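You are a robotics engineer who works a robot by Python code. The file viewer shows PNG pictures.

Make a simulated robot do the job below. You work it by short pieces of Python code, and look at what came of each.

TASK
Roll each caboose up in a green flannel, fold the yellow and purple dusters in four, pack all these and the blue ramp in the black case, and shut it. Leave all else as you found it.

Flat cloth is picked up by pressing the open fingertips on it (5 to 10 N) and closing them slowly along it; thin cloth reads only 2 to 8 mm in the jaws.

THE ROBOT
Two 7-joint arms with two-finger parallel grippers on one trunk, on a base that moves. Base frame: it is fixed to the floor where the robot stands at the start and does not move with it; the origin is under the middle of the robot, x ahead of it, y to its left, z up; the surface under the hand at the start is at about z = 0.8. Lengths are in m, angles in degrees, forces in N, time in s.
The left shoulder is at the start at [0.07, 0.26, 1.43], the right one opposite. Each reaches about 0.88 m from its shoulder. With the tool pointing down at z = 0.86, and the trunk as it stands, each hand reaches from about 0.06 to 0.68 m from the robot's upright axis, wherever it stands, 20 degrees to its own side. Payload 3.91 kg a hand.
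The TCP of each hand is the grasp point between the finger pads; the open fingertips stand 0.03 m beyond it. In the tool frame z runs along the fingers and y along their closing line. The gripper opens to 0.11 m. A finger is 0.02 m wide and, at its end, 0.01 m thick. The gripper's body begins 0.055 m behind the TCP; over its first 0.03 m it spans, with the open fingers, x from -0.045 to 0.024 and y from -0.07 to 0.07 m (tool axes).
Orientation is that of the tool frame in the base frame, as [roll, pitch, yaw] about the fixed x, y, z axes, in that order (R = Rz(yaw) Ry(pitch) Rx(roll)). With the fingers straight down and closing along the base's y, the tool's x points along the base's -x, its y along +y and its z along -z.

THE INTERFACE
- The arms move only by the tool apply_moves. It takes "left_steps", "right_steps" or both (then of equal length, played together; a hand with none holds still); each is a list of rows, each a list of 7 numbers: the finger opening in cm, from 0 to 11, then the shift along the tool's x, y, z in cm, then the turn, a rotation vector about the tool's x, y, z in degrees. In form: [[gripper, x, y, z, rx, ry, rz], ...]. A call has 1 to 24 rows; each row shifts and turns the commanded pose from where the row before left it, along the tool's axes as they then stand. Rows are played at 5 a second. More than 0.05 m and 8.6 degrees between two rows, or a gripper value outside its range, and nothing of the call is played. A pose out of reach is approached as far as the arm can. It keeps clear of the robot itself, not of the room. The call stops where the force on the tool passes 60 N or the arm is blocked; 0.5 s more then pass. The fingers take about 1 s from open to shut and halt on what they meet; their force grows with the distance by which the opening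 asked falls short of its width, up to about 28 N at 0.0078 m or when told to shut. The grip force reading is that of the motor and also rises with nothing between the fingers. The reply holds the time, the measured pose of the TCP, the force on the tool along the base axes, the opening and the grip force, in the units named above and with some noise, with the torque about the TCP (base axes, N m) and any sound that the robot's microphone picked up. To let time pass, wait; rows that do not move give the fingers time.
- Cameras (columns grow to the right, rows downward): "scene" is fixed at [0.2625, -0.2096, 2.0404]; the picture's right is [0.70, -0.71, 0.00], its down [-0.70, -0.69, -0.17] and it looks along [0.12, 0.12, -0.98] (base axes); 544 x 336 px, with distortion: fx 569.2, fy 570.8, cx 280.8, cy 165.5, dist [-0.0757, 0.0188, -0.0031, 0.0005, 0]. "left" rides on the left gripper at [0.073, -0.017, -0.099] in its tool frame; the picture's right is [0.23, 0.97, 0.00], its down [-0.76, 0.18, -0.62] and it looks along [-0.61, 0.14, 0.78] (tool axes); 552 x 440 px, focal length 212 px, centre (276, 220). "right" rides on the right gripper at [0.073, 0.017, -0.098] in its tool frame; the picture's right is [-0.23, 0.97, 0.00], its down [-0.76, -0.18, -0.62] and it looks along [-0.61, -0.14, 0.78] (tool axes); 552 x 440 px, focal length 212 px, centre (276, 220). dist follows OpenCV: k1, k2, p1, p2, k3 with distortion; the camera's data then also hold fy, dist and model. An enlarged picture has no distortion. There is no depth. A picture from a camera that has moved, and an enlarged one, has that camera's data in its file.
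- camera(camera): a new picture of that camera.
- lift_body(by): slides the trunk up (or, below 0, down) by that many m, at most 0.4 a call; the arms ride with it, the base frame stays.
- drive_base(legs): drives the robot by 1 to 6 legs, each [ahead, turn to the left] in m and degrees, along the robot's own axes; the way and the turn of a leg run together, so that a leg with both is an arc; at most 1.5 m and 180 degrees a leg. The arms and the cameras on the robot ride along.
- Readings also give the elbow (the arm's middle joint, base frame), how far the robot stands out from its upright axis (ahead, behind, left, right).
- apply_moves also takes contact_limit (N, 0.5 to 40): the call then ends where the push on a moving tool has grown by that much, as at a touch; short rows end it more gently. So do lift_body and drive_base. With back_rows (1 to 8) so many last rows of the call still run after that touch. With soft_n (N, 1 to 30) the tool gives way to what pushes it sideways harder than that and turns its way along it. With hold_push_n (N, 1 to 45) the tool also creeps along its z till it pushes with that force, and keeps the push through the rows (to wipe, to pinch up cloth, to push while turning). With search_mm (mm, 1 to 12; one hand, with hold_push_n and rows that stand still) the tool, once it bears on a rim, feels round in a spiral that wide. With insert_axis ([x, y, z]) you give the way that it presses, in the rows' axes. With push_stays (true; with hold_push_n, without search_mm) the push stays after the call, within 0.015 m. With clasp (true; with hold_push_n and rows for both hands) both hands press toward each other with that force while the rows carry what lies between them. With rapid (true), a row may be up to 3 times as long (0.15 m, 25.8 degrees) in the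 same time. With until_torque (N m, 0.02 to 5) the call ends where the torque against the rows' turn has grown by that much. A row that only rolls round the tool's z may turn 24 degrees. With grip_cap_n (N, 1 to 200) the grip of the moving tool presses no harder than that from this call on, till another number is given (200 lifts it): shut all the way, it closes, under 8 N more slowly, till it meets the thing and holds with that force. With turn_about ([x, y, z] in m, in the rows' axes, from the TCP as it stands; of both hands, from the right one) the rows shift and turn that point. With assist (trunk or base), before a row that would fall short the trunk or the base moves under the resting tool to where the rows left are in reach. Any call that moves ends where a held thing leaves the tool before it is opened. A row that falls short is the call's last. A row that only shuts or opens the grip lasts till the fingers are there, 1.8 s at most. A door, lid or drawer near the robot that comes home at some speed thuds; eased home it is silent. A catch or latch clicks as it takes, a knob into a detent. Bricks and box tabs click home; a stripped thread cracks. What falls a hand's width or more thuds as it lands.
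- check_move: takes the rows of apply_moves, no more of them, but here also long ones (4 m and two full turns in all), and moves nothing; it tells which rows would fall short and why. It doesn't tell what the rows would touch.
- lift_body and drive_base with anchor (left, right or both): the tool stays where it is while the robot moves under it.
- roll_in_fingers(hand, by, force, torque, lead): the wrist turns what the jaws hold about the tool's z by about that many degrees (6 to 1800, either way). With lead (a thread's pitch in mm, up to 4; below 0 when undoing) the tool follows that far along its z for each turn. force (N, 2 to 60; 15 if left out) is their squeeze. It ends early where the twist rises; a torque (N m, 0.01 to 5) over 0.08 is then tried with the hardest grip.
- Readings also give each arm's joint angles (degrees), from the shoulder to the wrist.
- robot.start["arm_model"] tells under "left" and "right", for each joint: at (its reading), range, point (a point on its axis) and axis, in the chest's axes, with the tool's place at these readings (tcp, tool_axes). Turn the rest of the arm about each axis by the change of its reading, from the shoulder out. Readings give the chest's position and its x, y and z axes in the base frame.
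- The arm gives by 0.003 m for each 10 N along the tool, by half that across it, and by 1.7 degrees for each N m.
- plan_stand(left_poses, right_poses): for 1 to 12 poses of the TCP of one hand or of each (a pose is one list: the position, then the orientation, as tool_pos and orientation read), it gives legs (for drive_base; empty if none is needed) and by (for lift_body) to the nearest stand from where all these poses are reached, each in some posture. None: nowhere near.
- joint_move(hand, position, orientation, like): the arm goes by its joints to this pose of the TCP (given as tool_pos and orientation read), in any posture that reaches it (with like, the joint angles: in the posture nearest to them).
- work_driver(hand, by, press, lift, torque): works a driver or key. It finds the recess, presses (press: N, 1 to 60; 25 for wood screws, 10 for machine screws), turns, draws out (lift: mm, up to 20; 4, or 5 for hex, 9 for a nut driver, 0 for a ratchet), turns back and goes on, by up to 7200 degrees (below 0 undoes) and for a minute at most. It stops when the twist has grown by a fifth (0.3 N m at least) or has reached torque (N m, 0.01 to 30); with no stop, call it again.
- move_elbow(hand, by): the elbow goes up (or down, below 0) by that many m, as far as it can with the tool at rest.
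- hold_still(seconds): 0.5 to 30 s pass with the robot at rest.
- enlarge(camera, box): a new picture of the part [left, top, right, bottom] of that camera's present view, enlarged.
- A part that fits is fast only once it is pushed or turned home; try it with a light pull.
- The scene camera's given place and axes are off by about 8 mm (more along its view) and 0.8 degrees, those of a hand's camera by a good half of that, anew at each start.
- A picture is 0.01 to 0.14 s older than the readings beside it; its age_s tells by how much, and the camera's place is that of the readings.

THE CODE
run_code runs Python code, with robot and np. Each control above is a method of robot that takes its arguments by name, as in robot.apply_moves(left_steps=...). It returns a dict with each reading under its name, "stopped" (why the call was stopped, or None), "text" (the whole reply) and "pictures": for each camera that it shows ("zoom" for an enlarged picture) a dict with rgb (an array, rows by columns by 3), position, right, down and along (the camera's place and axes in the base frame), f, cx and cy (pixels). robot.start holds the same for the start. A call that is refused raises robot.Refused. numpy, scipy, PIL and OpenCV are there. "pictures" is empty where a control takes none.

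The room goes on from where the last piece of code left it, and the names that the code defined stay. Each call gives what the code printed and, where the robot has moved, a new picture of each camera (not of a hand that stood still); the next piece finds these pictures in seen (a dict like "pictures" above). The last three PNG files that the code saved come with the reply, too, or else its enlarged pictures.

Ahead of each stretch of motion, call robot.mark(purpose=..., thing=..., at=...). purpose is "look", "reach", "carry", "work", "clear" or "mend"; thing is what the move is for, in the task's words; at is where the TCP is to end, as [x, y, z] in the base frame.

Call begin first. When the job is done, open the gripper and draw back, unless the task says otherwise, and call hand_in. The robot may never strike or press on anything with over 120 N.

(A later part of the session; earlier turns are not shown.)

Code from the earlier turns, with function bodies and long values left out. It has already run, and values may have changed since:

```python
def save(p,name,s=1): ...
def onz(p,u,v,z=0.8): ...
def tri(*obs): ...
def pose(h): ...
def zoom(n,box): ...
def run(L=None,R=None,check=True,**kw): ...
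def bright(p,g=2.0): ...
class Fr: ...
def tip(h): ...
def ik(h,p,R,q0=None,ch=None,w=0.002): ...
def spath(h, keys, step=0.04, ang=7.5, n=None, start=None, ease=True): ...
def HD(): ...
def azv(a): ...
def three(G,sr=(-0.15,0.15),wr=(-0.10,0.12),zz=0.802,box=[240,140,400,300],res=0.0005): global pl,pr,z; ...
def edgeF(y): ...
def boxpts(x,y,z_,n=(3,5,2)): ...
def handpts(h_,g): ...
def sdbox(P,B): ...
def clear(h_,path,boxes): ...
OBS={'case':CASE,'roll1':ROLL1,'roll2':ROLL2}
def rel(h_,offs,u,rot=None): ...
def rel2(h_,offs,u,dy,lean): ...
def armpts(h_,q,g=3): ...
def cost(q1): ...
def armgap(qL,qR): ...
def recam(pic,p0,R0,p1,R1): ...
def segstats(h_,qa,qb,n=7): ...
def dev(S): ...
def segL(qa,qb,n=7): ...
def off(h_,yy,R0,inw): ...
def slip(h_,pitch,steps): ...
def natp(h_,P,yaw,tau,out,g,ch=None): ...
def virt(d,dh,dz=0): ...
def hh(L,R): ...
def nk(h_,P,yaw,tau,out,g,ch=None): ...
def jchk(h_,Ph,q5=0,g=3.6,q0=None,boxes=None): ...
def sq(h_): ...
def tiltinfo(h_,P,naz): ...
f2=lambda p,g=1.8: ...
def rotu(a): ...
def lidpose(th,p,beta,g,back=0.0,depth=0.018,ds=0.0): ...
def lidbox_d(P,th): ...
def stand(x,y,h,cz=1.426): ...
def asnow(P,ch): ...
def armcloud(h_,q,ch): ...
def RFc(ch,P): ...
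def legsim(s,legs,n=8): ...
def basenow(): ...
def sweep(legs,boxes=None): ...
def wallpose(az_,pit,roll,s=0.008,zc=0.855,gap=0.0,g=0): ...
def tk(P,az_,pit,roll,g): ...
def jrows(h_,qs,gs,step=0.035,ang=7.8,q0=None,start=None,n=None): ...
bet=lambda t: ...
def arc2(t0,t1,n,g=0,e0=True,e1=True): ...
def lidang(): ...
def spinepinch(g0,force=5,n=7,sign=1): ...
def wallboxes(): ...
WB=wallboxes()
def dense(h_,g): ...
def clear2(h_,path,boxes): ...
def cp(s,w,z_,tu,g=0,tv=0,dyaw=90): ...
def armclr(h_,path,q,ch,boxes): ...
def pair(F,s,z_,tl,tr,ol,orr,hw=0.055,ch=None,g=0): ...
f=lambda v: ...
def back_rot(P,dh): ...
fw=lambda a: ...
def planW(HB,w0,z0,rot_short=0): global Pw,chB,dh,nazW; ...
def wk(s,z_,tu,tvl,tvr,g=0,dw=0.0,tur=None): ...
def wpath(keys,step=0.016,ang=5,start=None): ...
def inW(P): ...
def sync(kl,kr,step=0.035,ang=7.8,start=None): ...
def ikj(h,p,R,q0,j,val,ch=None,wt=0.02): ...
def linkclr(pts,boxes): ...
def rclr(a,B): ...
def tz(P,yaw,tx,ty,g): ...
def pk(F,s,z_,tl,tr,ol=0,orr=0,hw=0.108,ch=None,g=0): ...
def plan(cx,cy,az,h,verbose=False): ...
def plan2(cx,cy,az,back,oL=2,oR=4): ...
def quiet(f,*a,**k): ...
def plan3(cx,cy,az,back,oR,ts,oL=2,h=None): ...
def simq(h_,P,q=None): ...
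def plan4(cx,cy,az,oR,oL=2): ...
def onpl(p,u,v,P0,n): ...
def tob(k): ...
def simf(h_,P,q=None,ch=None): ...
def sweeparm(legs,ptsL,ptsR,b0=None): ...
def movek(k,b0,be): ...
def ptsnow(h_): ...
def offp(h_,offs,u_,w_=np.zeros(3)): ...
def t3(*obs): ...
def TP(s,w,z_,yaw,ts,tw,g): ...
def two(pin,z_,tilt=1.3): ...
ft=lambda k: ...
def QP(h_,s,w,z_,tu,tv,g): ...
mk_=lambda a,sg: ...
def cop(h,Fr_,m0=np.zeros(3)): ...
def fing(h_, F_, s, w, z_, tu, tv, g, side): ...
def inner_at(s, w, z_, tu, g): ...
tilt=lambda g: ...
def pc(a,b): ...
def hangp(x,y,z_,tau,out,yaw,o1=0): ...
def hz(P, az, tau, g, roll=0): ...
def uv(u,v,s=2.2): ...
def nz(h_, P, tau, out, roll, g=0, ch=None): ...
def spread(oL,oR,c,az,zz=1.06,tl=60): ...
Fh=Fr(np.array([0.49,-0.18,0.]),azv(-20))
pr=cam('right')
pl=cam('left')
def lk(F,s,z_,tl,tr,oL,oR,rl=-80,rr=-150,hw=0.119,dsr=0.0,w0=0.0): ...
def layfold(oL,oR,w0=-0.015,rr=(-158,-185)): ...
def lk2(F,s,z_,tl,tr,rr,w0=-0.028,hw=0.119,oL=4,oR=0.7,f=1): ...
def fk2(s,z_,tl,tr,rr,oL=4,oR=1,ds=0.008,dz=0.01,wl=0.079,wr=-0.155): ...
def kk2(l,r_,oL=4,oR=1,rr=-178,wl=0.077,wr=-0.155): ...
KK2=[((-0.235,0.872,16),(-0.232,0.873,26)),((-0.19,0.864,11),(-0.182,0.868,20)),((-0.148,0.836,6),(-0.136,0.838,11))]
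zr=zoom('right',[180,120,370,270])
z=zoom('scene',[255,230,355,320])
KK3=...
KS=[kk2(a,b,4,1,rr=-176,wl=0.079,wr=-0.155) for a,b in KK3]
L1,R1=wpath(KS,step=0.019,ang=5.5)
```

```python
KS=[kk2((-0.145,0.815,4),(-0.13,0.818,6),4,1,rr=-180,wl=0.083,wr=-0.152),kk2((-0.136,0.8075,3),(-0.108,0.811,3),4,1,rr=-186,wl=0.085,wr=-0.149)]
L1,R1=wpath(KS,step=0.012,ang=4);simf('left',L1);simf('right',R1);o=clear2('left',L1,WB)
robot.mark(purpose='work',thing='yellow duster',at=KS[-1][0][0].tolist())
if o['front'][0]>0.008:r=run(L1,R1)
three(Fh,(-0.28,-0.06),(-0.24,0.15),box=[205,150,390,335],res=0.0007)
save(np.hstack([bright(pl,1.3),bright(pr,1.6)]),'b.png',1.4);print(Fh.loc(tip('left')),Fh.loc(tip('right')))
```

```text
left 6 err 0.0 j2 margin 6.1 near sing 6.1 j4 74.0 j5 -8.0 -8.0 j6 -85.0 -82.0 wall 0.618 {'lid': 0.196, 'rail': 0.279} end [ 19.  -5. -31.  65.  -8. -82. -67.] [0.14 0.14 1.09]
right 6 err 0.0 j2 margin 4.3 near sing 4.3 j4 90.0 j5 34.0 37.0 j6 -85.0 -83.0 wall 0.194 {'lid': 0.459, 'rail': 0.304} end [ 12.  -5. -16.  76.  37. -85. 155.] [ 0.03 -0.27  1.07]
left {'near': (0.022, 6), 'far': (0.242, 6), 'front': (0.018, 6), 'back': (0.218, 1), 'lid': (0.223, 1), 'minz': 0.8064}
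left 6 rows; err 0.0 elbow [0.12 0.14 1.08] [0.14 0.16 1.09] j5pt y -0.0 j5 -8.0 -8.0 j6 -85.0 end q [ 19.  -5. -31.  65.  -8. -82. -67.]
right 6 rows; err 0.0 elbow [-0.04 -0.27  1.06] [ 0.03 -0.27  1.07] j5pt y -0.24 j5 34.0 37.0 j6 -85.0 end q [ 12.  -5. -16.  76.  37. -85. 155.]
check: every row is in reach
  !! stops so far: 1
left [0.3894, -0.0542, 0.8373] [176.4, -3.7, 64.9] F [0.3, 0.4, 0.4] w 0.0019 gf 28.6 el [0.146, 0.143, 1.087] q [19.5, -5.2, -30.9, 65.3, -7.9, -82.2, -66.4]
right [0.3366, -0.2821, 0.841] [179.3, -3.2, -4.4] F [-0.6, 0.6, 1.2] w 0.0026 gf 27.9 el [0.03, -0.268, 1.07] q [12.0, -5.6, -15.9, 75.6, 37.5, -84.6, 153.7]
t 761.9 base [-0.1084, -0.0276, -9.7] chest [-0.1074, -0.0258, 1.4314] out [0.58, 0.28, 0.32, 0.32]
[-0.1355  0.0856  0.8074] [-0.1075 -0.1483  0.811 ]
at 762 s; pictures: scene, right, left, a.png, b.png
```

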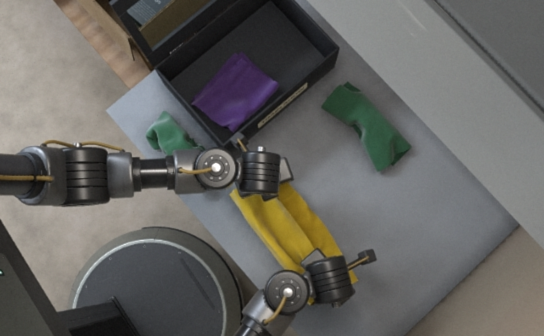

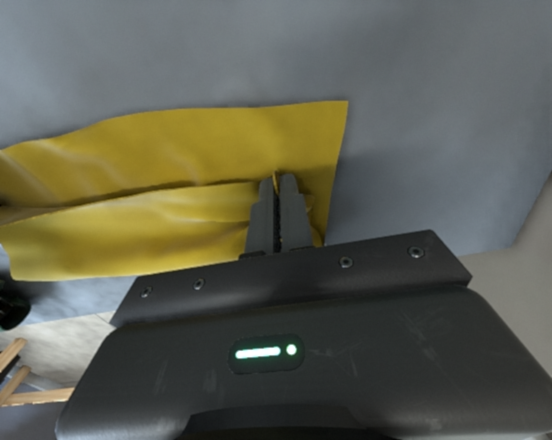

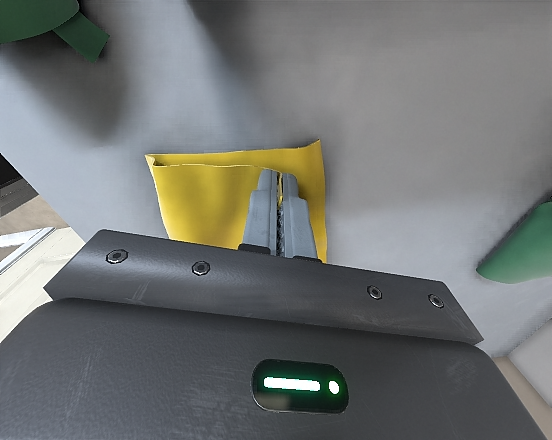

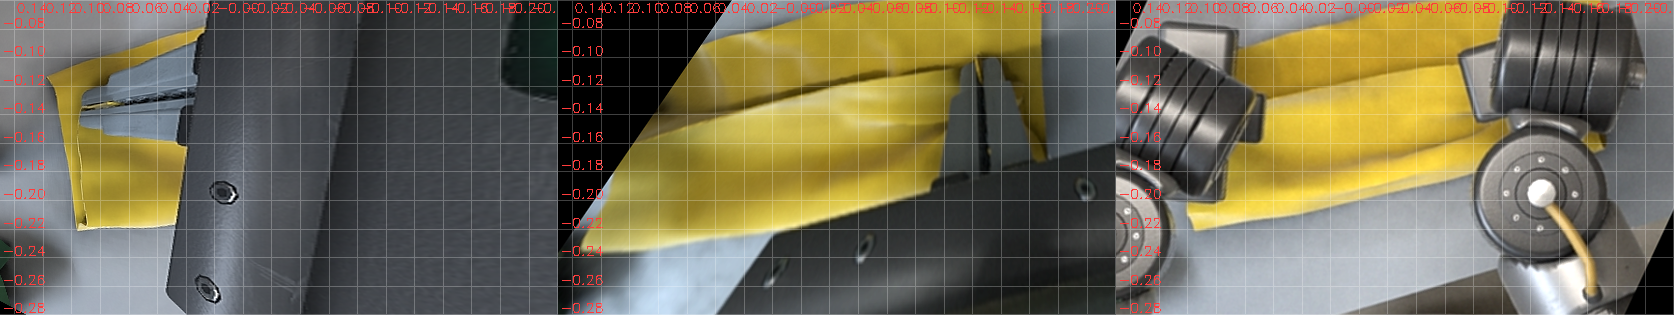

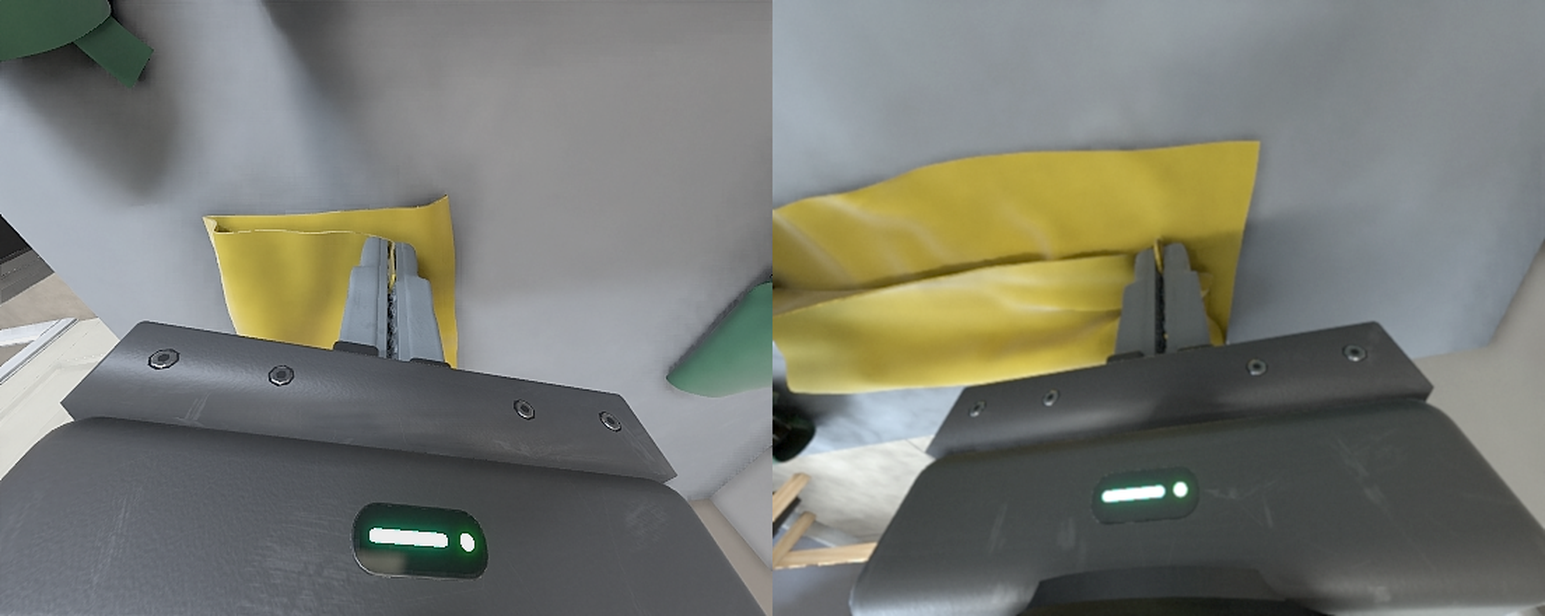

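```python
def rp(s,w,z_,tr,g,rr=-184,oR=1):k=nz('right',Fh.P(s,w,z_),tr,oR,rr);return (k[0],k[1],g)
PR=[rp(-0.106,-0.149,0.815,4,0.0),rp(-0.104,-0.151,0.818,4,1.2),rp(-0.102,-0.155,0.821,5,2.4),rp(-0.10,-0.159,0.826,6,3.6),rp(-0.098,-0.162,0.838,8,4.6),rp(-0.098,-0.163,0.853,11,5),rp(-0.098,-0.163,0.862,13,5)]
simf('right',PR)
robot.mark(purpose='clear',thing='yellow duster',at=PR[-1][0].tolist())
r=run(R=PR)
three(Fh,(-0.26,-0.02),(-0.24,0.15),box=[215,140,400,325],res=0.0007)
zr=zoom('right',[150,110,370,270]);save(bright(zr,1.6),'b.png',1.8)
```

```text
right 7 err 0.0 j2 margin 4.4 near sing 4.4 j4 92.0 j5 37.0 39.0 j6 -86.0 -85.0 wall 0.187 {'lid': 0.46, 'rail': 0.301} end [  7.  -2. -17.  92.  39. -85. 153.] [-0.   -0.28  1.06]
right 7 rows; err 0.0 elbow [-0.   -0.28  1.06] [ 0.03 -0.27  1.07] j5pt y -0.25 j5 37.0 39.0 j6 -86.0 end q [  7.  -2. -17.  92.  39. -85. 153.]
check: every row is in reach
  !! stops so far: 1
left [0.3894, -0.0544, 0.8374] [176.4, -3.7, 64.9] F [0.0, 0.3, 0.4] w 0.0019 gf 27.7 el [0.146, 0.143, 1.087] q [19.5, -5.3, -30.9, 65.3, -7.9, -82.2, -66.4]
right [0.3355, -0.2993, 0.8911] [-179.8, -13.2, -4.7] F [0.1, 0.1, 0.3] w 0.0497 gf 0.0 el [-0.004, -0.28, 1.06] q [7.0, -2.8, -16.3, 91.8, 39.9, -85.2, 151.0]
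t 763.7 base [-0.1084, -0.0276, -9.7] chest [-0.1073, -0.0258, 1.4314] out [0.56, 0.28, 0.32, 0.32]
at 764 s; pictures: scene, right, a.png, b.png
```

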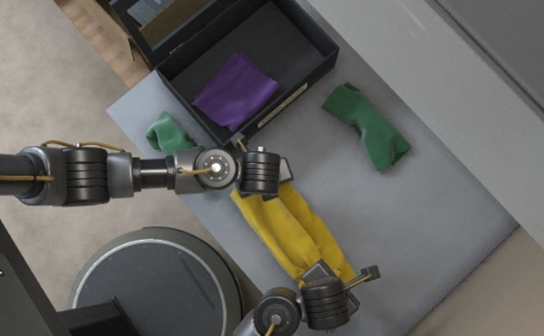

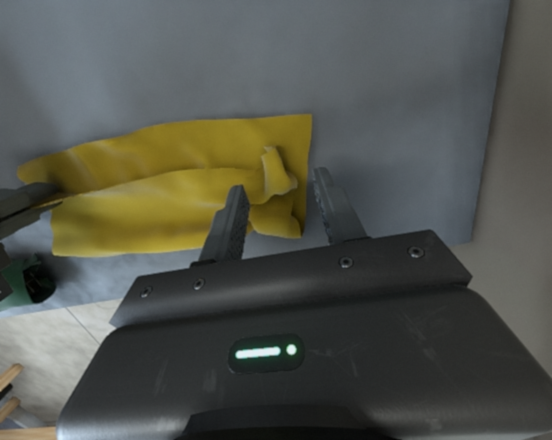

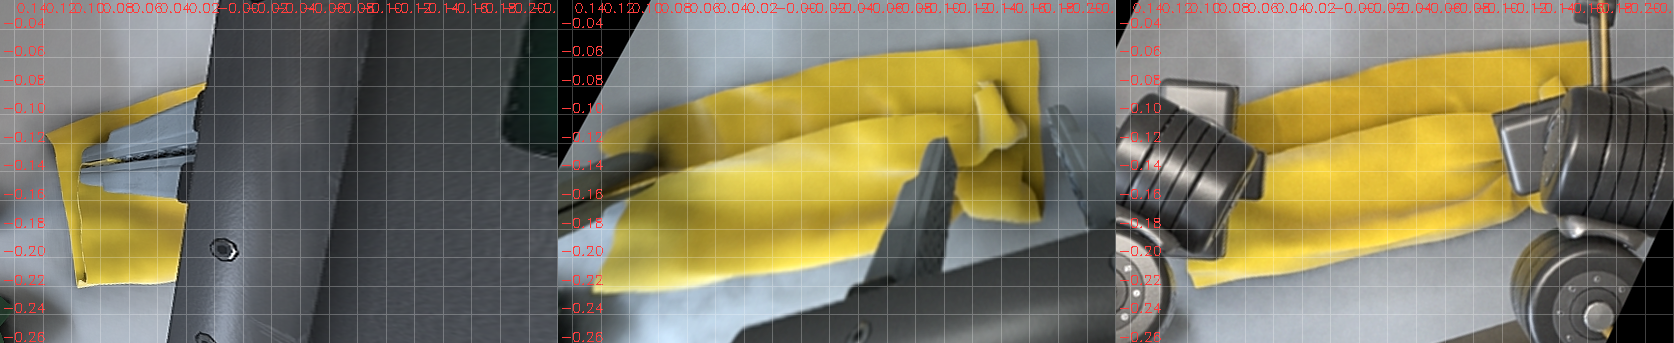

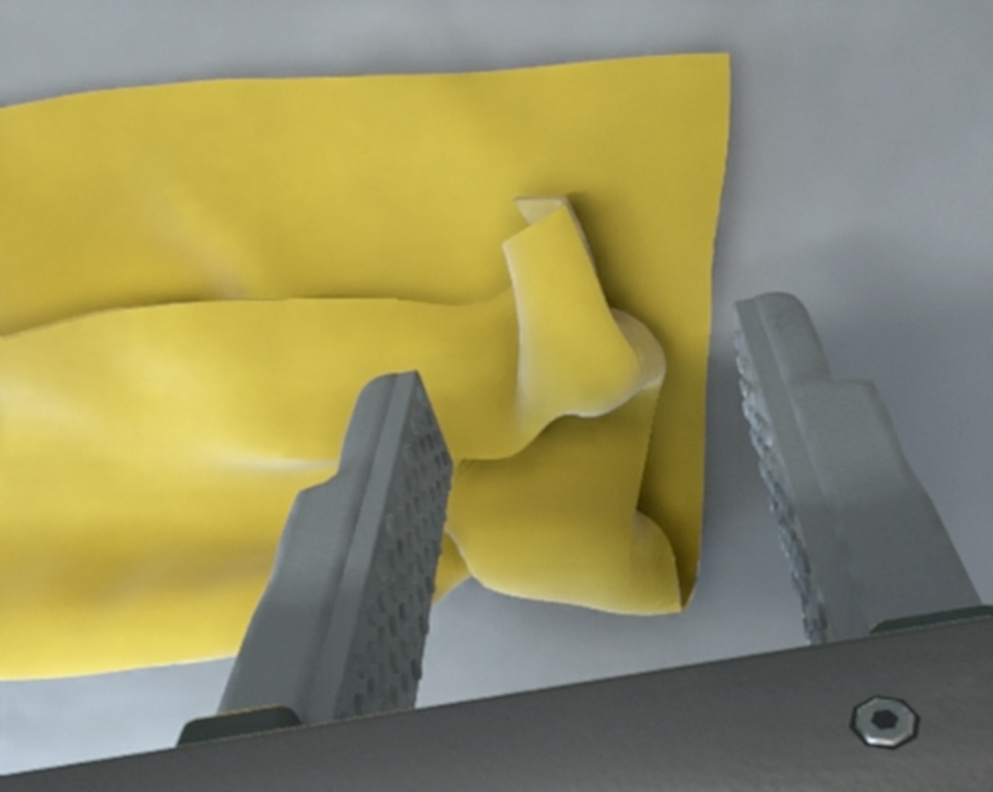

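```python
z=zoom('scene',[315,240,375,300]);save(bright(z,1.2),'a.png',1.8)
for nm,(u,v) in {'archL':(505,243),'archR':(565,208),'tip':(515,200),'foot':(570,198),'rear':(585,416),'loop':(665,360),'edge':(480,300),'C1':(729,54),'foldR':(683,608)}.items():
    print(nm,[Fh.loc(onz(zr,u/1.8,v/1.8,zz)).round(3)[:2].tolist() for zz in(0.803,0.812,0.822,0.832)])
```

```text
archL [[-0.086, -0.142], [-0.085, -0.143], [-0.083, -0.144], [-0.081, -0.145]]
archR [[-0.078, -0.154], [-0.077, -0.155], [-0.076, -0.155], [-0.074, -0.156]]
tip [[-0.077, -0.144], [-0.076, -0.145], [-0.075, -0.146], [-0.074, -0.147]]
foot [[-0.076, -0.155], [-0.075, -0.156], [-0.074, -0.156], [-0.073, -0.157]]
rear [[-0.124, -0.161], [-0.121, -0.161], [-0.117, -0.161], [-0.114, -0.162]]
loop [[-0.11, -0.178], [-0.107, -0.178], [-0.104, -0.177], [-0.101, -0.176]]
edge [[-0.099, -0.137], [-0.096, -0.138], [-0.094, -0.139], [-0.092, -0.141]]
C1 [[-0.048, -0.185], [-0.048, -0.184], [-0.048, -0.183], [-0.048, -0.182]]
foldR [[-0.173, -0.188], [-0.168, -0.187], [-0.162, -0.186], [-0.156, -0.185]]
at 764 s; pictures: a.png
```

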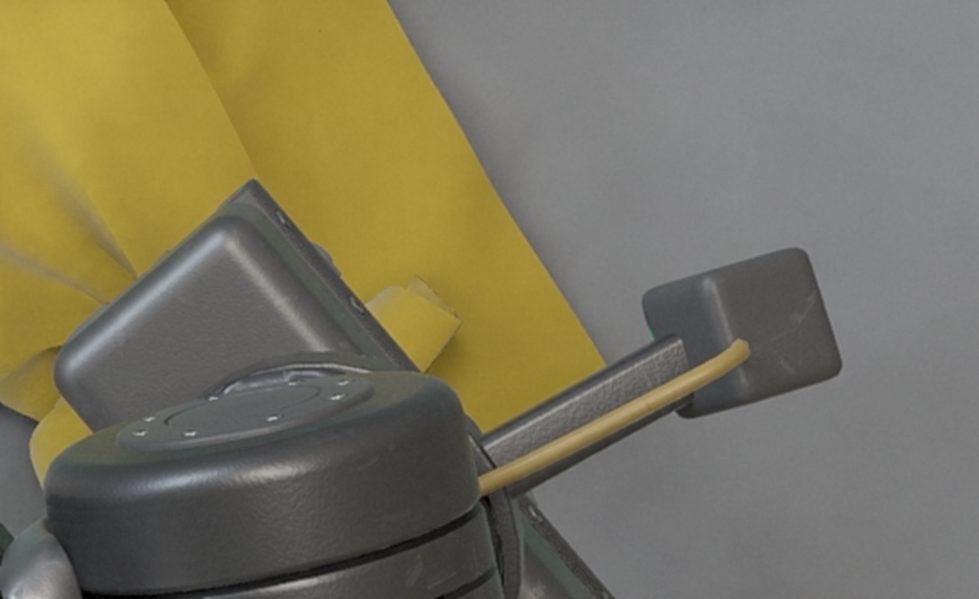

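```python
X0,res=tri((zr,729/1.8,54/1.8),(z,605/1.8,365/1.8))
for nm,a,b in[('archR',(565,208),(460,322)),('tip',(515,200),(415,276)),('foot',(570,198),(447,305)),('archL',(505,243),(398,286))]:
    X,res=tri((zr,a[0]/1.8,a[1]/1.8),(z,b[0]/1.8,b[1]/1.8));print(nm,Fh.loc(X).round(3),res)
print(Fh.loc(np.array(zr['position'])))
zr2=zoom('right',[250,135,320,215]);save(bright(zr2,1.6),'a.png',1.6)
```

```text
archR [-0.075 -0.157  0.832] [0.001, 0.001]
tip [-0.077 -0.145  0.809] [0.001, 0.001]
foot [-0.075 -0.155  0.813] [0.0008, 0.0008]
archL [-0.083 -0.145  0.825] [0.0008, 0.0008]
[-0.0505 -0.1651  1.0128]
at 764 s; pictures: a.png
```

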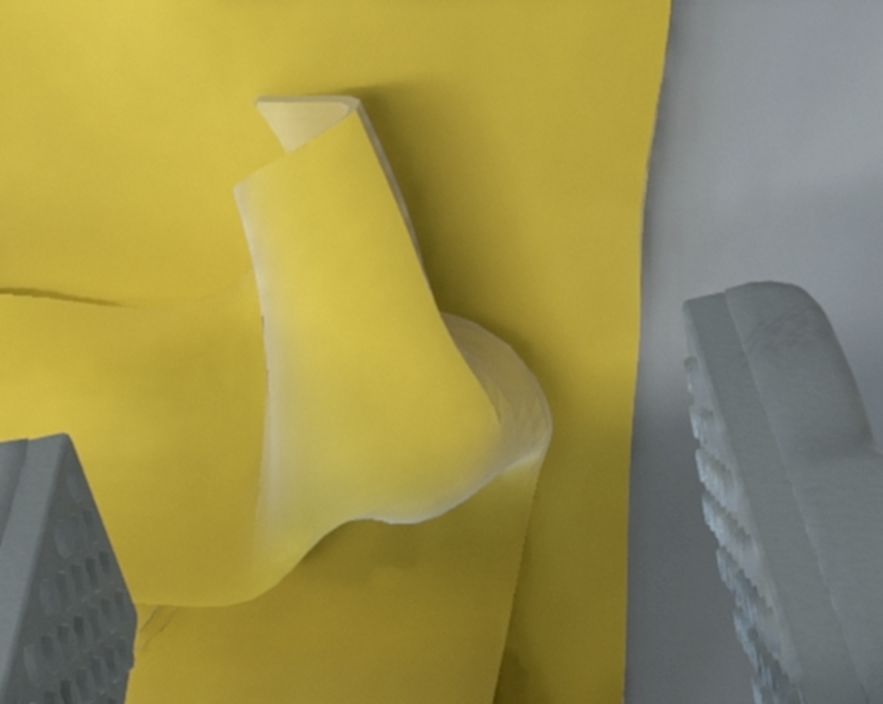

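```python
PR=spath('right',[rp(-0.083,-0.153,0.842,8,3.0),rp(-0.083,-0.152,0.8165,5,2.8)],step=0.014);simf('right',PR)
robot.mark(purpose='mend',thing='yellow duster',at=PR[-1][0].tolist())
r=run(R=PR)
zr2=zoom('right',[220,135,340,225]);save(bright(zr2,1.6),'a.png',1.6)
```

```text
right 6 err 0.0 j2 margin 3.7 near sing 3.7 j4 89.0 j5 36.0 40.0 j6 -85.0 -82.0 wall 0.191 {'lid': 0.464, 'rail': 0.286} end [ 14.  -7. -12.  74.  36. -82. 152.] [ 0.04 -0.27  1.08]
right 6 rows; err 0.0 elbow [ 0.   -0.28  1.06] [ 0.04 -0.27  1.08] j5pt y -0.25 j5 36.0 40.0 j6 -85.0 end q [ 14.  -7. -12.  74.  36. -82. 152.]
check: every row is in reach
  !! stops so far: 1
left [0.3894, -0.0543, 0.8374] [176.4, -3.7, 64.9] F [0.0, 0.7, 0.4] w 0.0019 gf 28.2 el [0.146, 0.143, 1.087] q [19.5, -5.2, -30.9, 65.3, -7.9, -82.2, -66.4]
right [0.3578, -0.2943, 0.8465] [179.3, -5.0, -4.3] F [-0.2, -0.3, 0.3] w 0.0302 gf 0.0 el [0.046, -0.266, 1.076] q [14.4, -6.6, -12.5, 73.3, 37.1, -82.4, 150.9]
t 765.2 base [-0.1084, -0.0276, -9.7] chest [-0.1074, -0.0258, 1.4314] out [0.6, 0.28, 0.32, 0.32]
at 765 s; pictures: scene, right, a.png
```

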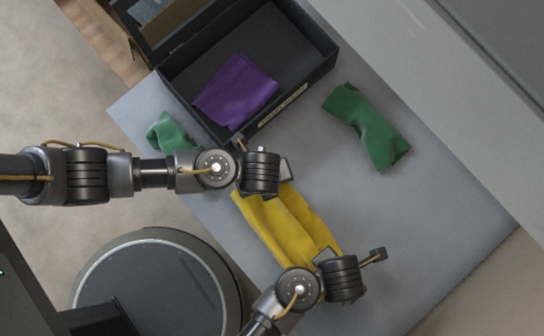

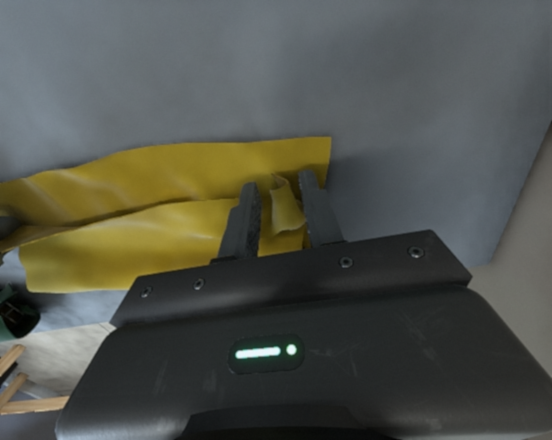

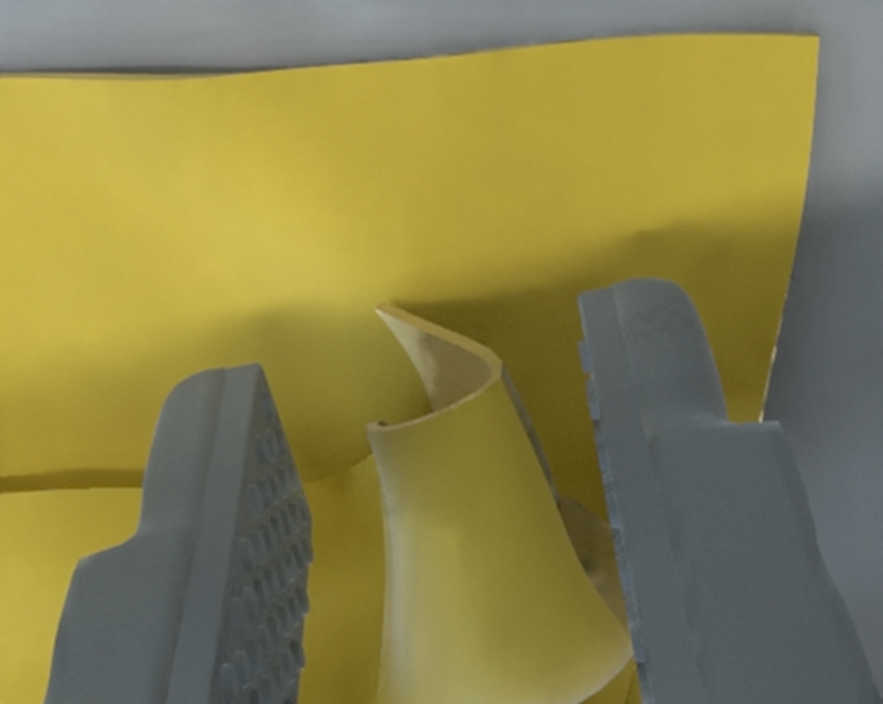

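```python
p_,R_=pose('right')
r=run(R=[(p_,R_,g) for g in(2.0,1.2,0.4,0,0)],check=False)
PR=spath('right',[rp(-0.10,-0.148,0.845,18,0,rr=-180),rp(-0.13,-0.139,0.878,37,0,rr=-174),rp(-0.147,-0.132,0.904,52,0,rr=-168,oR=2)],step=0.02,ang=7);simf('right',PR)
q=None;print([int(ik('right',a,B,q)[0][6]) for a,B,g in PR])
if 0.001<r['right_width']<0.007:r=run(R=PR)
z=zoom('scene',[270,200,400,325]);save(bright(z,1.2),'a.png',1.6)
zr=zoom('right',[130,110,400,280]);save(bright(zr,1.6),'b.png',1.6)
```

```text
!! stops so far: 1
left [0.3895, -0.0543, 0.8373] [176.4, -3.7, 64.9] F [0.3, 0.6, 0.4] w 0.0019 gf 28.0 el [0.146, 0.143, 1.087] q [19.5, -5.2, -30.9, 65.3, -7.9, -82.2, -66.4]
right [0.3568, -0.2945, 0.846] [179.3, -4.9, -4.2] F [-0.4, -0.2, 0.6] w 0.0077 gf 25.5 el [0.045, -0.266, 1.075] q [14.2, -6.6, -12.5, 73.4, 37.1, -82.4, 150.8]
t 771.6 base [-0.1084, -0.0276, -9.7] chest [-0.1072, -0.0258, 1.4314] out [0.6, 0.28, 0.32, 0.32]
right 9 err 0.0 j2 margin -0.0 near sing 3.2 j4 110.0 j5 -3.0 37.0 j6 -81.0 -39.0 wall 0.207 {'lid': 0.465, 'rail': 0.299} end [-20.  -4.  -7. 110.  -3. -39. 159.] [-0.18 -0.25  1.07]
[149, 147, 149, 153, 157, 161, 167, 169, 169]
at 772 s; pictures: scene, right, a.png, b.png
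```

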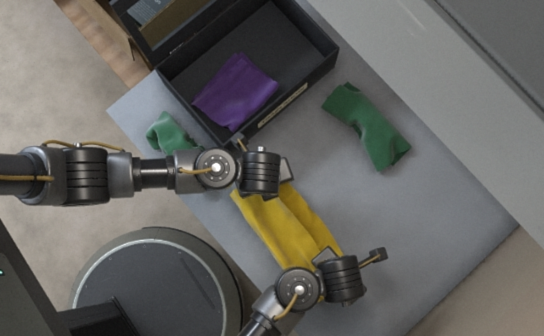

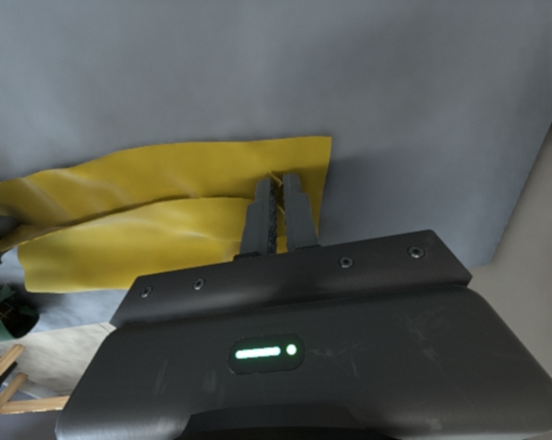

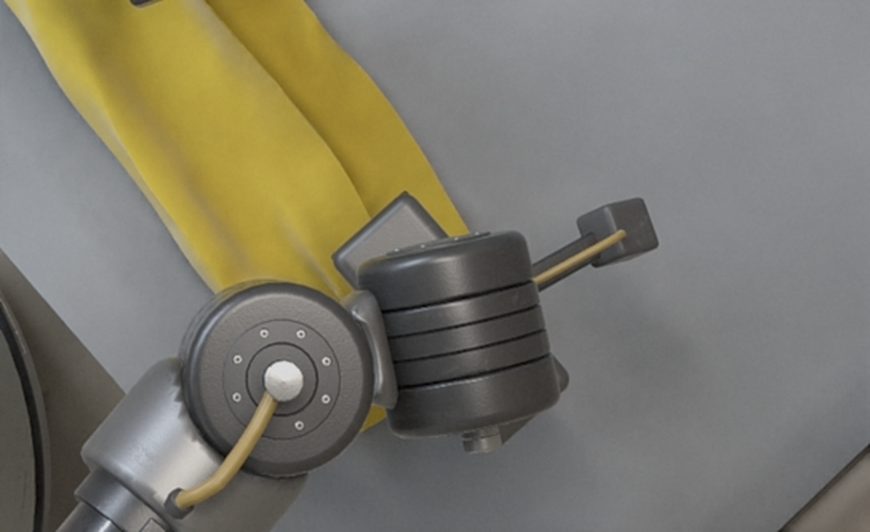

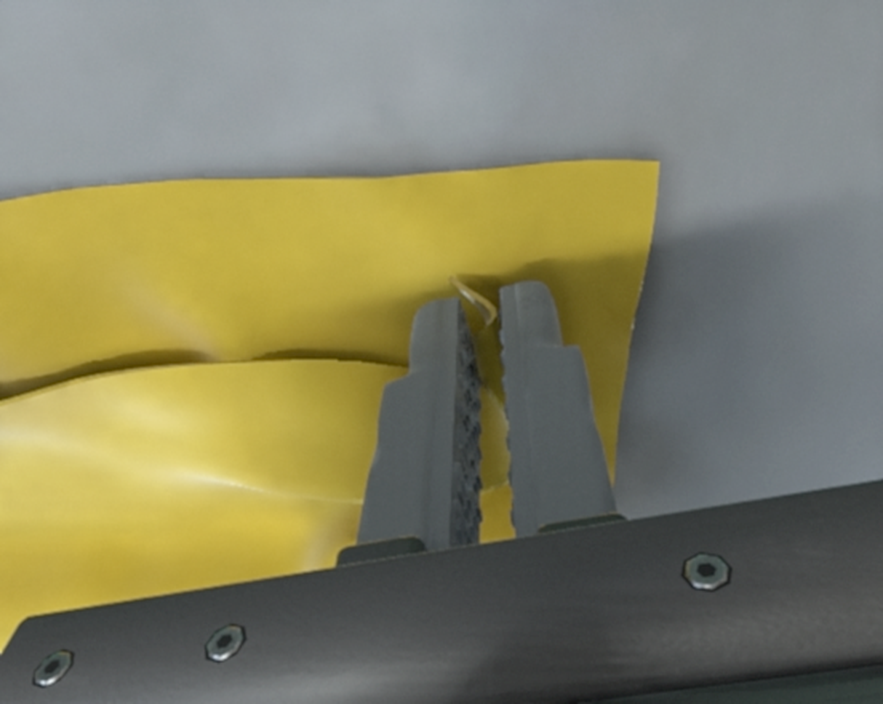

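```python
r=run(R=PR)
z=zoom('scene',[270,200,400,325]);save(bright(z,1.2),'a.png',1.6)
zr=zoom('right',[130,110,400,280]);save(bright(zr,1.6),'b.png',1.6)
```

```text
right 9 rows; err 0.0 elbow [-0.18 -0.26  1.06] [ 0.03 -0.24  1.07] j5pt y -0.26 j5 -3.0 37.0 j6 -81.0 end q [-20.  -4.  -7. 110.  -3. -39. 159.]
check: every row is in reach
  !! stops so far: 1
left [0.3896, -0.0545, 0.837] [176.4, -3.7, 64.9] F [0.3, 0.0, 0.2] w 0.0019 gf 28.1 el [0.146, 0.142, 1.086] q [19.6, -5.3, -30.9, 65.4, -7.9, -82.3, -66.4]
right [0.2832, -0.2547, 0.9221] [163.6, -50.0, 24.5] F [-0.1, -0.3, 0.4] w 0.0026 gf 12.0 el [-0.174, -0.232, 1.067] q [-20.1, -6.6, -4.5, 110.1, -5.4, -39.6, 157.0]
t 774.8 base [-0.1084, -0.0276, -9.7] chest [-0.1073, -0.0256, 1.4305] out [0.55, 0.28, 0.32, 0.32]
at 775 s; pictures: scene, right, a.png, b.png
```

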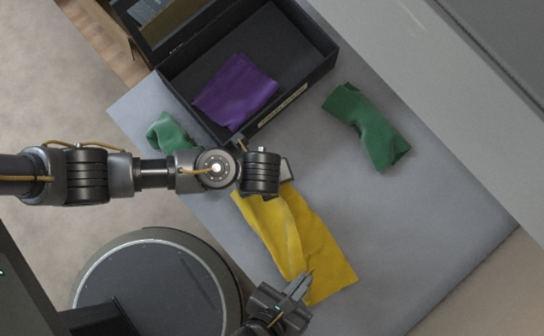

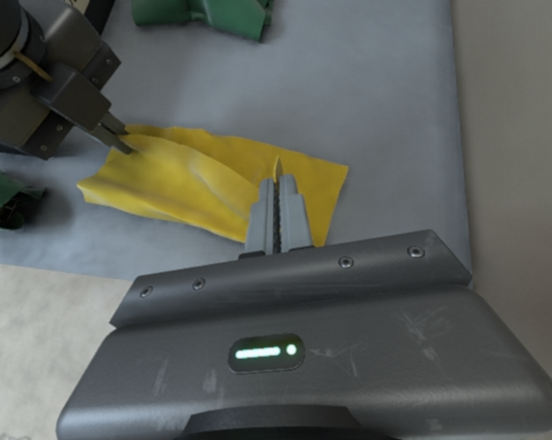

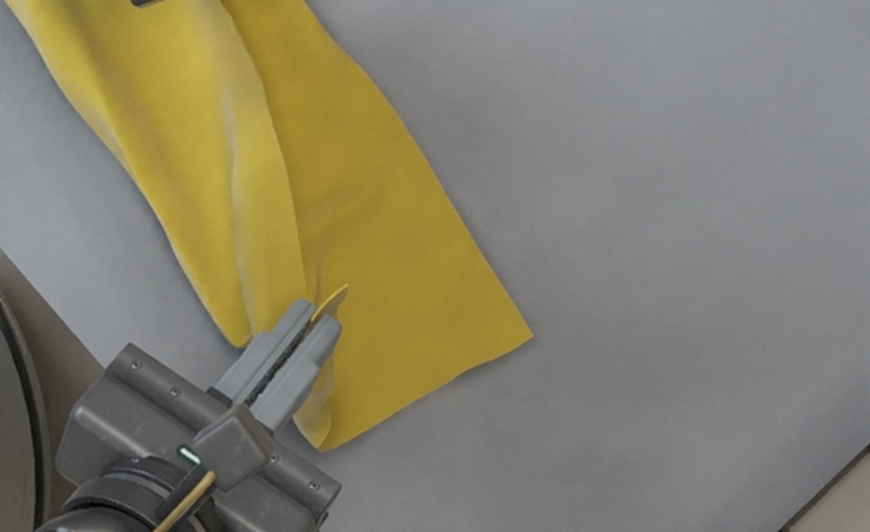

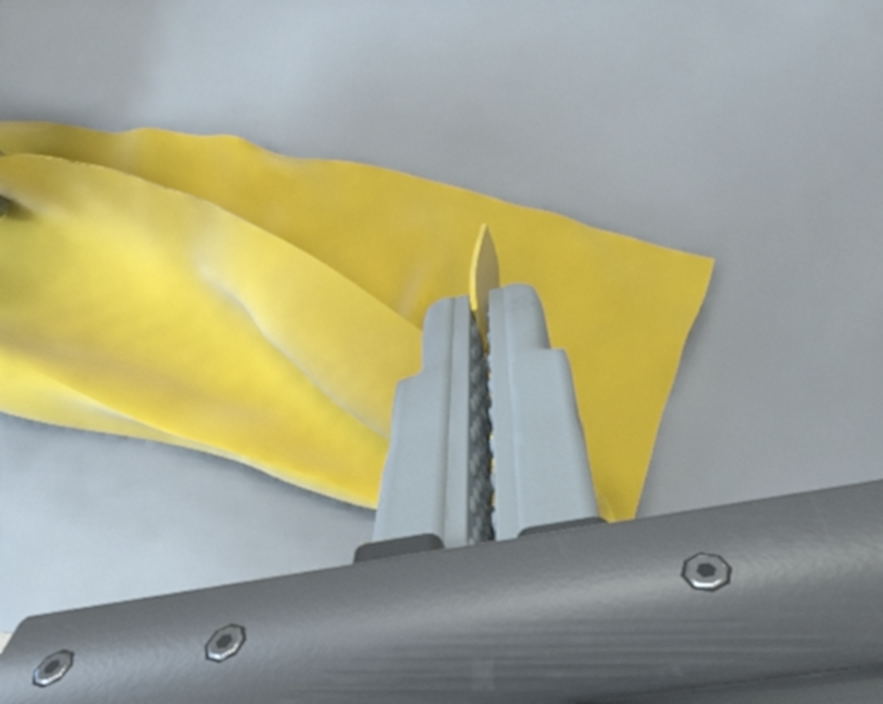

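```python
PR=spath('right',[rp(-0.122,-0.143,0.879,52,0,rr=-168,oR=2),rp(-0.096,-0.154,0.853,50,0,rr=-168,oR=2)],step=0.014,ang=7);simf('right',PR);clear('right',PR,OBS)
r=run(R=PR)
z=zoom('scene',[270,200,400,325]);save(bright(z,1.2),'a.png',1.6)
zr=zoom('right',[130,110,400,280]);save(bright(zr,1.6),'b.png',1.6)
```

```text
right 7 err 0.0 j2 margin 0.5 near sing None j4 109.0 j5 -5.0 -2.0 j6 -39.0 -35.0 wall 0.222 {'lid': 0.524, 'rail': 0.45} end [-12.  -6.  -1.  96.  -2. -35. 158.] [-0.12 -0.24  1.06]
right {'case': (0.263, 1), 'roll1': (0.232, 7), 'roll2': (0.254, 1), 'wall': 0.112, 'minz': 0.8437}
right 7 rows; err 0.0 elbow [-0.17 -0.24  1.06] [-0.12 -0.23  1.07] j5pt y -0.28 j5 -5.0 -2.0 j6 -39.0 end q [-12.  -6.  -1.  96.  -2. -35. 158.]
check: every row is in reach
  !! stops so far: 1
left [0.3896, -0.0546, 0.837] [176.4, -3.7, 64.9] F [0.1, 0.1, 0.1] w 0.0019 gf 28.2 el [0.146, 0.142, 1.086] q [19.6, -5.3, -30.9, 65.3, -7.9, -82.3, -66.4]
right [0.3242, -0.2921, 0.8728] [164.5, -48.3, 18.6] F [0.1, 0.2, 0.5] w 0.0026 gf 11.6 el [-0.124, -0.246, 1.056] q [-12.0, -6.1, -1.4, 96.1, -2.6, -34.6, 158.2]
t 776.7 base [-0.1084, -0.0276, -9.7] chest [-0.1074, -0.0258, 1.4307] out [0.55, 0.28, 0.32, 0.32]
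at 777 s; pictures: scene, right, a.png, b.png
```

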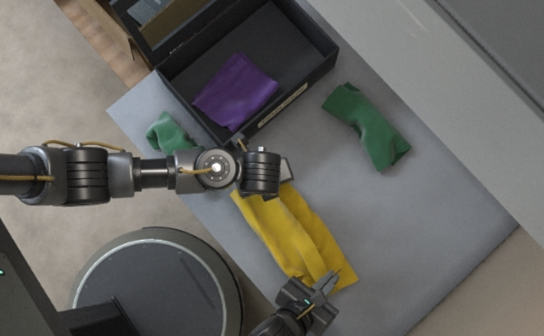

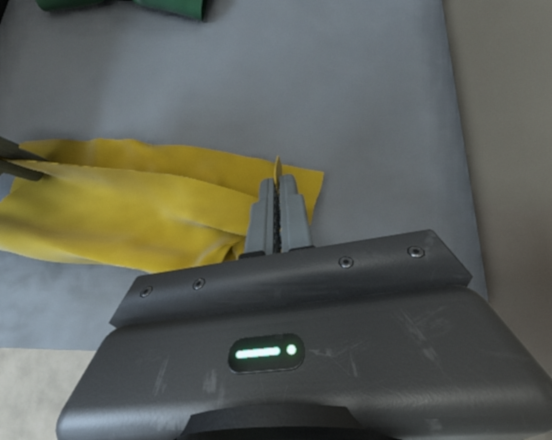

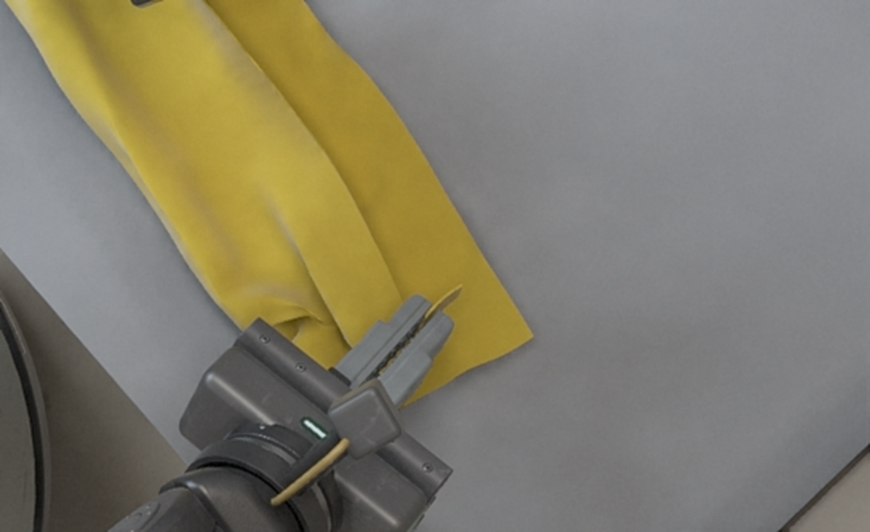

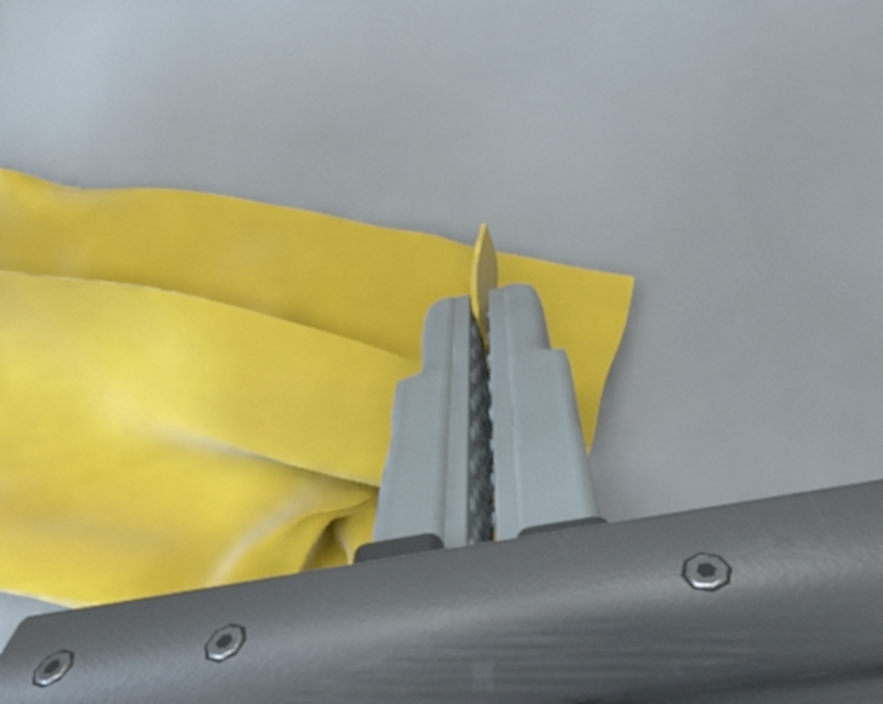

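```python
PR=spath('right',[rp(-0.08,-0.159,0.843,46,0,rr=-170,oR=2),rp(-0.06,-0.163,0.834,40,0,rr=-173,oR=2)],step=0.012,ang=5);simf('right',PR);clear('right',PR,OBS)
r=run(R=PR)
z=zoom('scene',[270,200,400,325]);save(bright(z,1.2),'a.png',1.6)
zr=zoom('right',[130,110,400,280]);save(bright(zr,1.6),'b.png',1.6)
```

```text
right 5 err 0.0 j2 margin -0.0 near sing None j4 95.0 j5 -2.0 4.0 j6 -46.0 -36.0 wall 0.218 {'lid': 0.522, 'rail': 0.394} end [ -3.  -7.  -1.  89.   4. -46. 160.] [-0.07 -0.25  1.05]
right {'case': (0.271, 1), 'roll1': (0.208, 5), 'roll2': (0.268, 1), 'wall': 0.1, 'minz': 0.8265}
right 5 rows; err 0.0 elbow [-0.12 -0.25  1.05] [-0.07 -0.24  1.06] j5pt y -0.28 j5 -2.0 4.0 j6 -46.0 end q [ -3.  -7.  -1.  89.   4. -46. 160.]
check: every row is in reach
  !! stops so far: 1
left [0.3896, -0.0555, 0.837] [176.4, -3.7, 64.9] F [-0.2, -2.5, -0.1] w 0.0019 gf 28.0 el [0.146, 0.142, 1.086] q [19.6, -5.4, -31.0, 65.3, -7.9, -82.2, -66.4]
right [0.3594, -0.3102, 0.8562] [172.4, -39.5, 6.6] F [0.1, 2.9, 0.4] w 0.0026 gf 12.0 el [-0.064, -0.241, 1.0549] q [-3.1, -8.5, 1.0, 89.1, 3.5, -45.9, 158.1]
t 778.1 base [-0.1084, -0.0276, -9.7] chest [-0.1071, -0.0258, 1.4307] out [0.55, 0.28, 0.32, 0.32]
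at 778 s; pictures: scene, right, a.png, b.png
```

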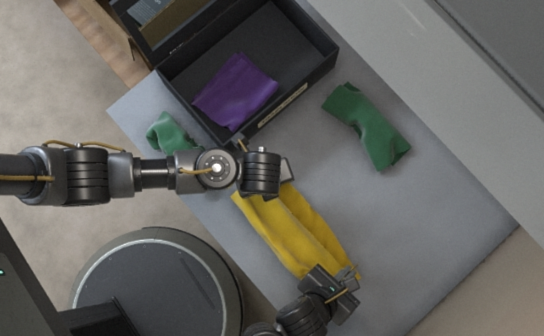

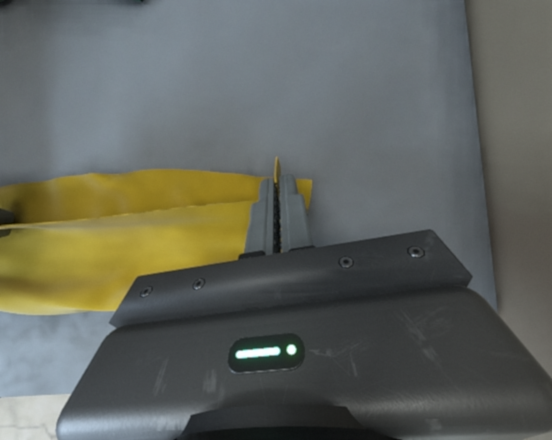

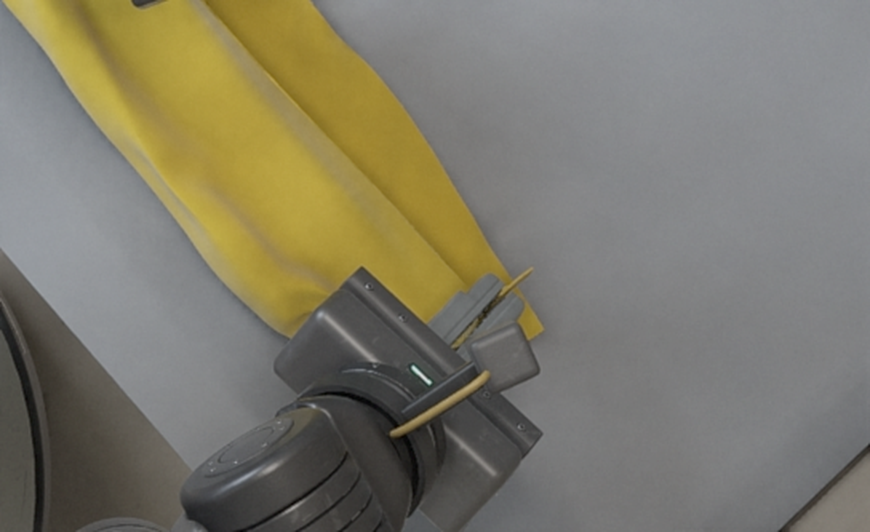

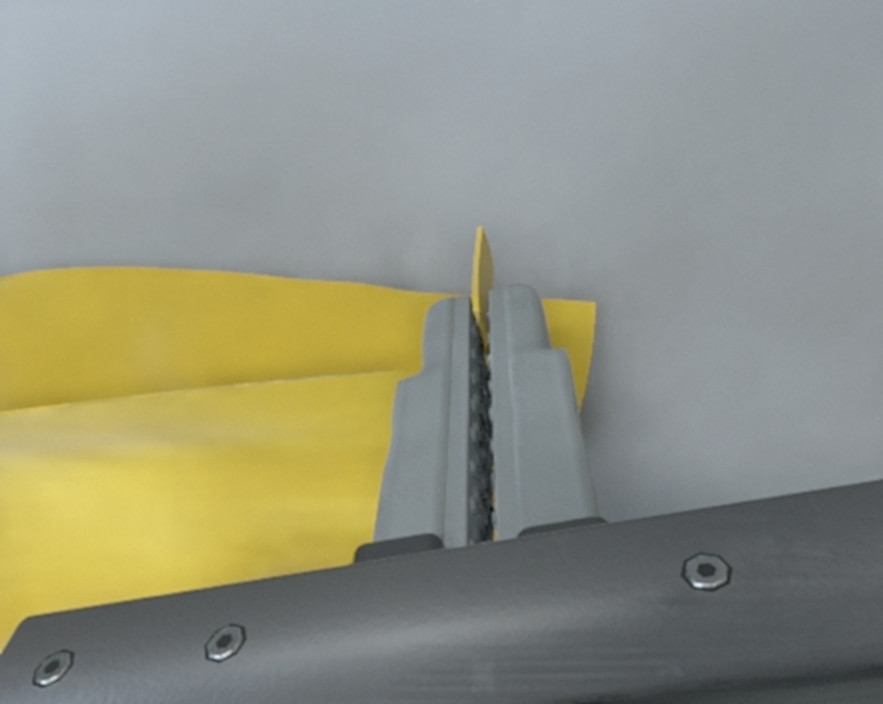

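```python
def lp(s,w,z_,tl,g,rl=-80,oL=4):k=nz('left',Fh.P(s,w,z_),tl,oL,rl);return (k[0],k[1],g)
L1=[lp(-0.1355,0.0856,0.808,3,0),lp(-0.1345,0.0856,0.809,3,1.0),lp(-0.131,0.086,0.810,3,1.9),lp(-0.127,0.086,0.811,3,2.8),lp(-0.122,0.086,0.813,4,3.6),lp(-0.117,0.085,0.82,5,4.2),lp(-0.113,0.083,0.832,6,4.6),lp(-0.112,0.078,0.847,8,5),lp(-0.112,0.075,0.856,9,5)]
R1=[rp(-0.061,-0.159,0.834,40,0,-173,2),rp(-0.061,-0.160,0.834,40,1.0,-173,2),rp(-0.061,-0.162,0.834,40,2.2,-173,2),rp(-0.061,-0.166,0.835,39,3.4,-173,2),rp(-0.061,-0.17,0.838,37,4.6,-172,2),rp(-0.061,-0.173,0.846,34,5.6,-170,2),rp(-0.062,-0.174,0.857,30,6,-167,2),rp(-0.064,-0.172,0.868,26,6,-163,2),rp(-0.066,-0.17,0.873,24,6,-161,2)]
simf('left',L1);simf('right',R1);o=clear2('left',L1,WB)
robot.mark(purpose='clear',thing='yellow duster',at=L1[-1][0].tolist())
if o['front'][0]>0.008:r=run(L1,R1)
G=Fr(np.array([*Fh.P(-0.078,-0.036,0)[:2],0.]),azv(-7.7))
three(G,(-0.17,0.05),(-0.19,0.19),box=[215,140,400,325],res=0.0007)
save(np.hstack([bright(pl,1.3),bright(pr,1.6)]),'b.png',1.4)
```

```text
left 9 err 0.0 j2 margin 5.9 near sing 5.9 j4 75.0 j5 -8.0 -8.0 j6 -85.0 -81.0 wall 0.614 {'lid': 0.19, 'rail': 0.253} end [ 19.  -5. -31.  75.  -8. -85. -66.] [0.14 0.15 1.08]
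right 9 err 0.0 j2 margin -0.0 near sing None j4 96.0 j5 4.0 12.0 j6 -75.0 -46.0 wall 0.171 {'lid': 0.518, 'rail': 0.322} end [  4.   0. -12.  96.  12. -75. 154.] [-0.03 -0.3   1.06]
left {'near': (0.023, 1), 'far': (0.23, 6), 'front': (0.019, 1), 'back': (0.219, 1), 'lid': (0.225, 1), 'minz': 0.8069}
left 9 rows; err 0.0 elbow [0.14 0.14 1.08] [0.15 0.15 1.09] j5pt y -0.01 j5 -8.0 -8.0 j6 -85.0 end q [ 19.  -5. -31.  75.  -8. -85. -66.]
right 9 rows; err 0.0 elbow [-0.07 -0.3   1.05] [-0.03 -0.25  1.06] j5pt y -0.29 j5 4.0 12.0 j6 -75.0 end q [  4.   0. -12.  96.  12. -75. 154.]
check: every row is in reach
  !! stops so far: 1
left [0.4048, -0.0687, 0.8857] [170.2, -2.1, 65.0] F [0.3, 0.6, 0.5] w 0.0499 gf 0.2 el [0.142, 0.147, 1.084] q [18.8, -4.8, -30.2, 75.3, -8.8, -85.0, -65.9]
right [0.3571, -0.3157, 0.9007] [169.7, -22.0, 17.6] F [-0.3, 0.0, 0.3] w 0.06 gf 0.0 el [-0.027, -0.288, 1.055] q [3.6, -1.5, -11.1, 95.5, 17.7, -74.7, 147.4]
t 780.5 base [-0.1084, -0.0276, -9.7] chest [-0.1075, -0.0256, 1.4308] out [0.56, 0.28, 0.32, 0.32]
at 781 s; pictures: scene, right, left, a.png, b.png
```

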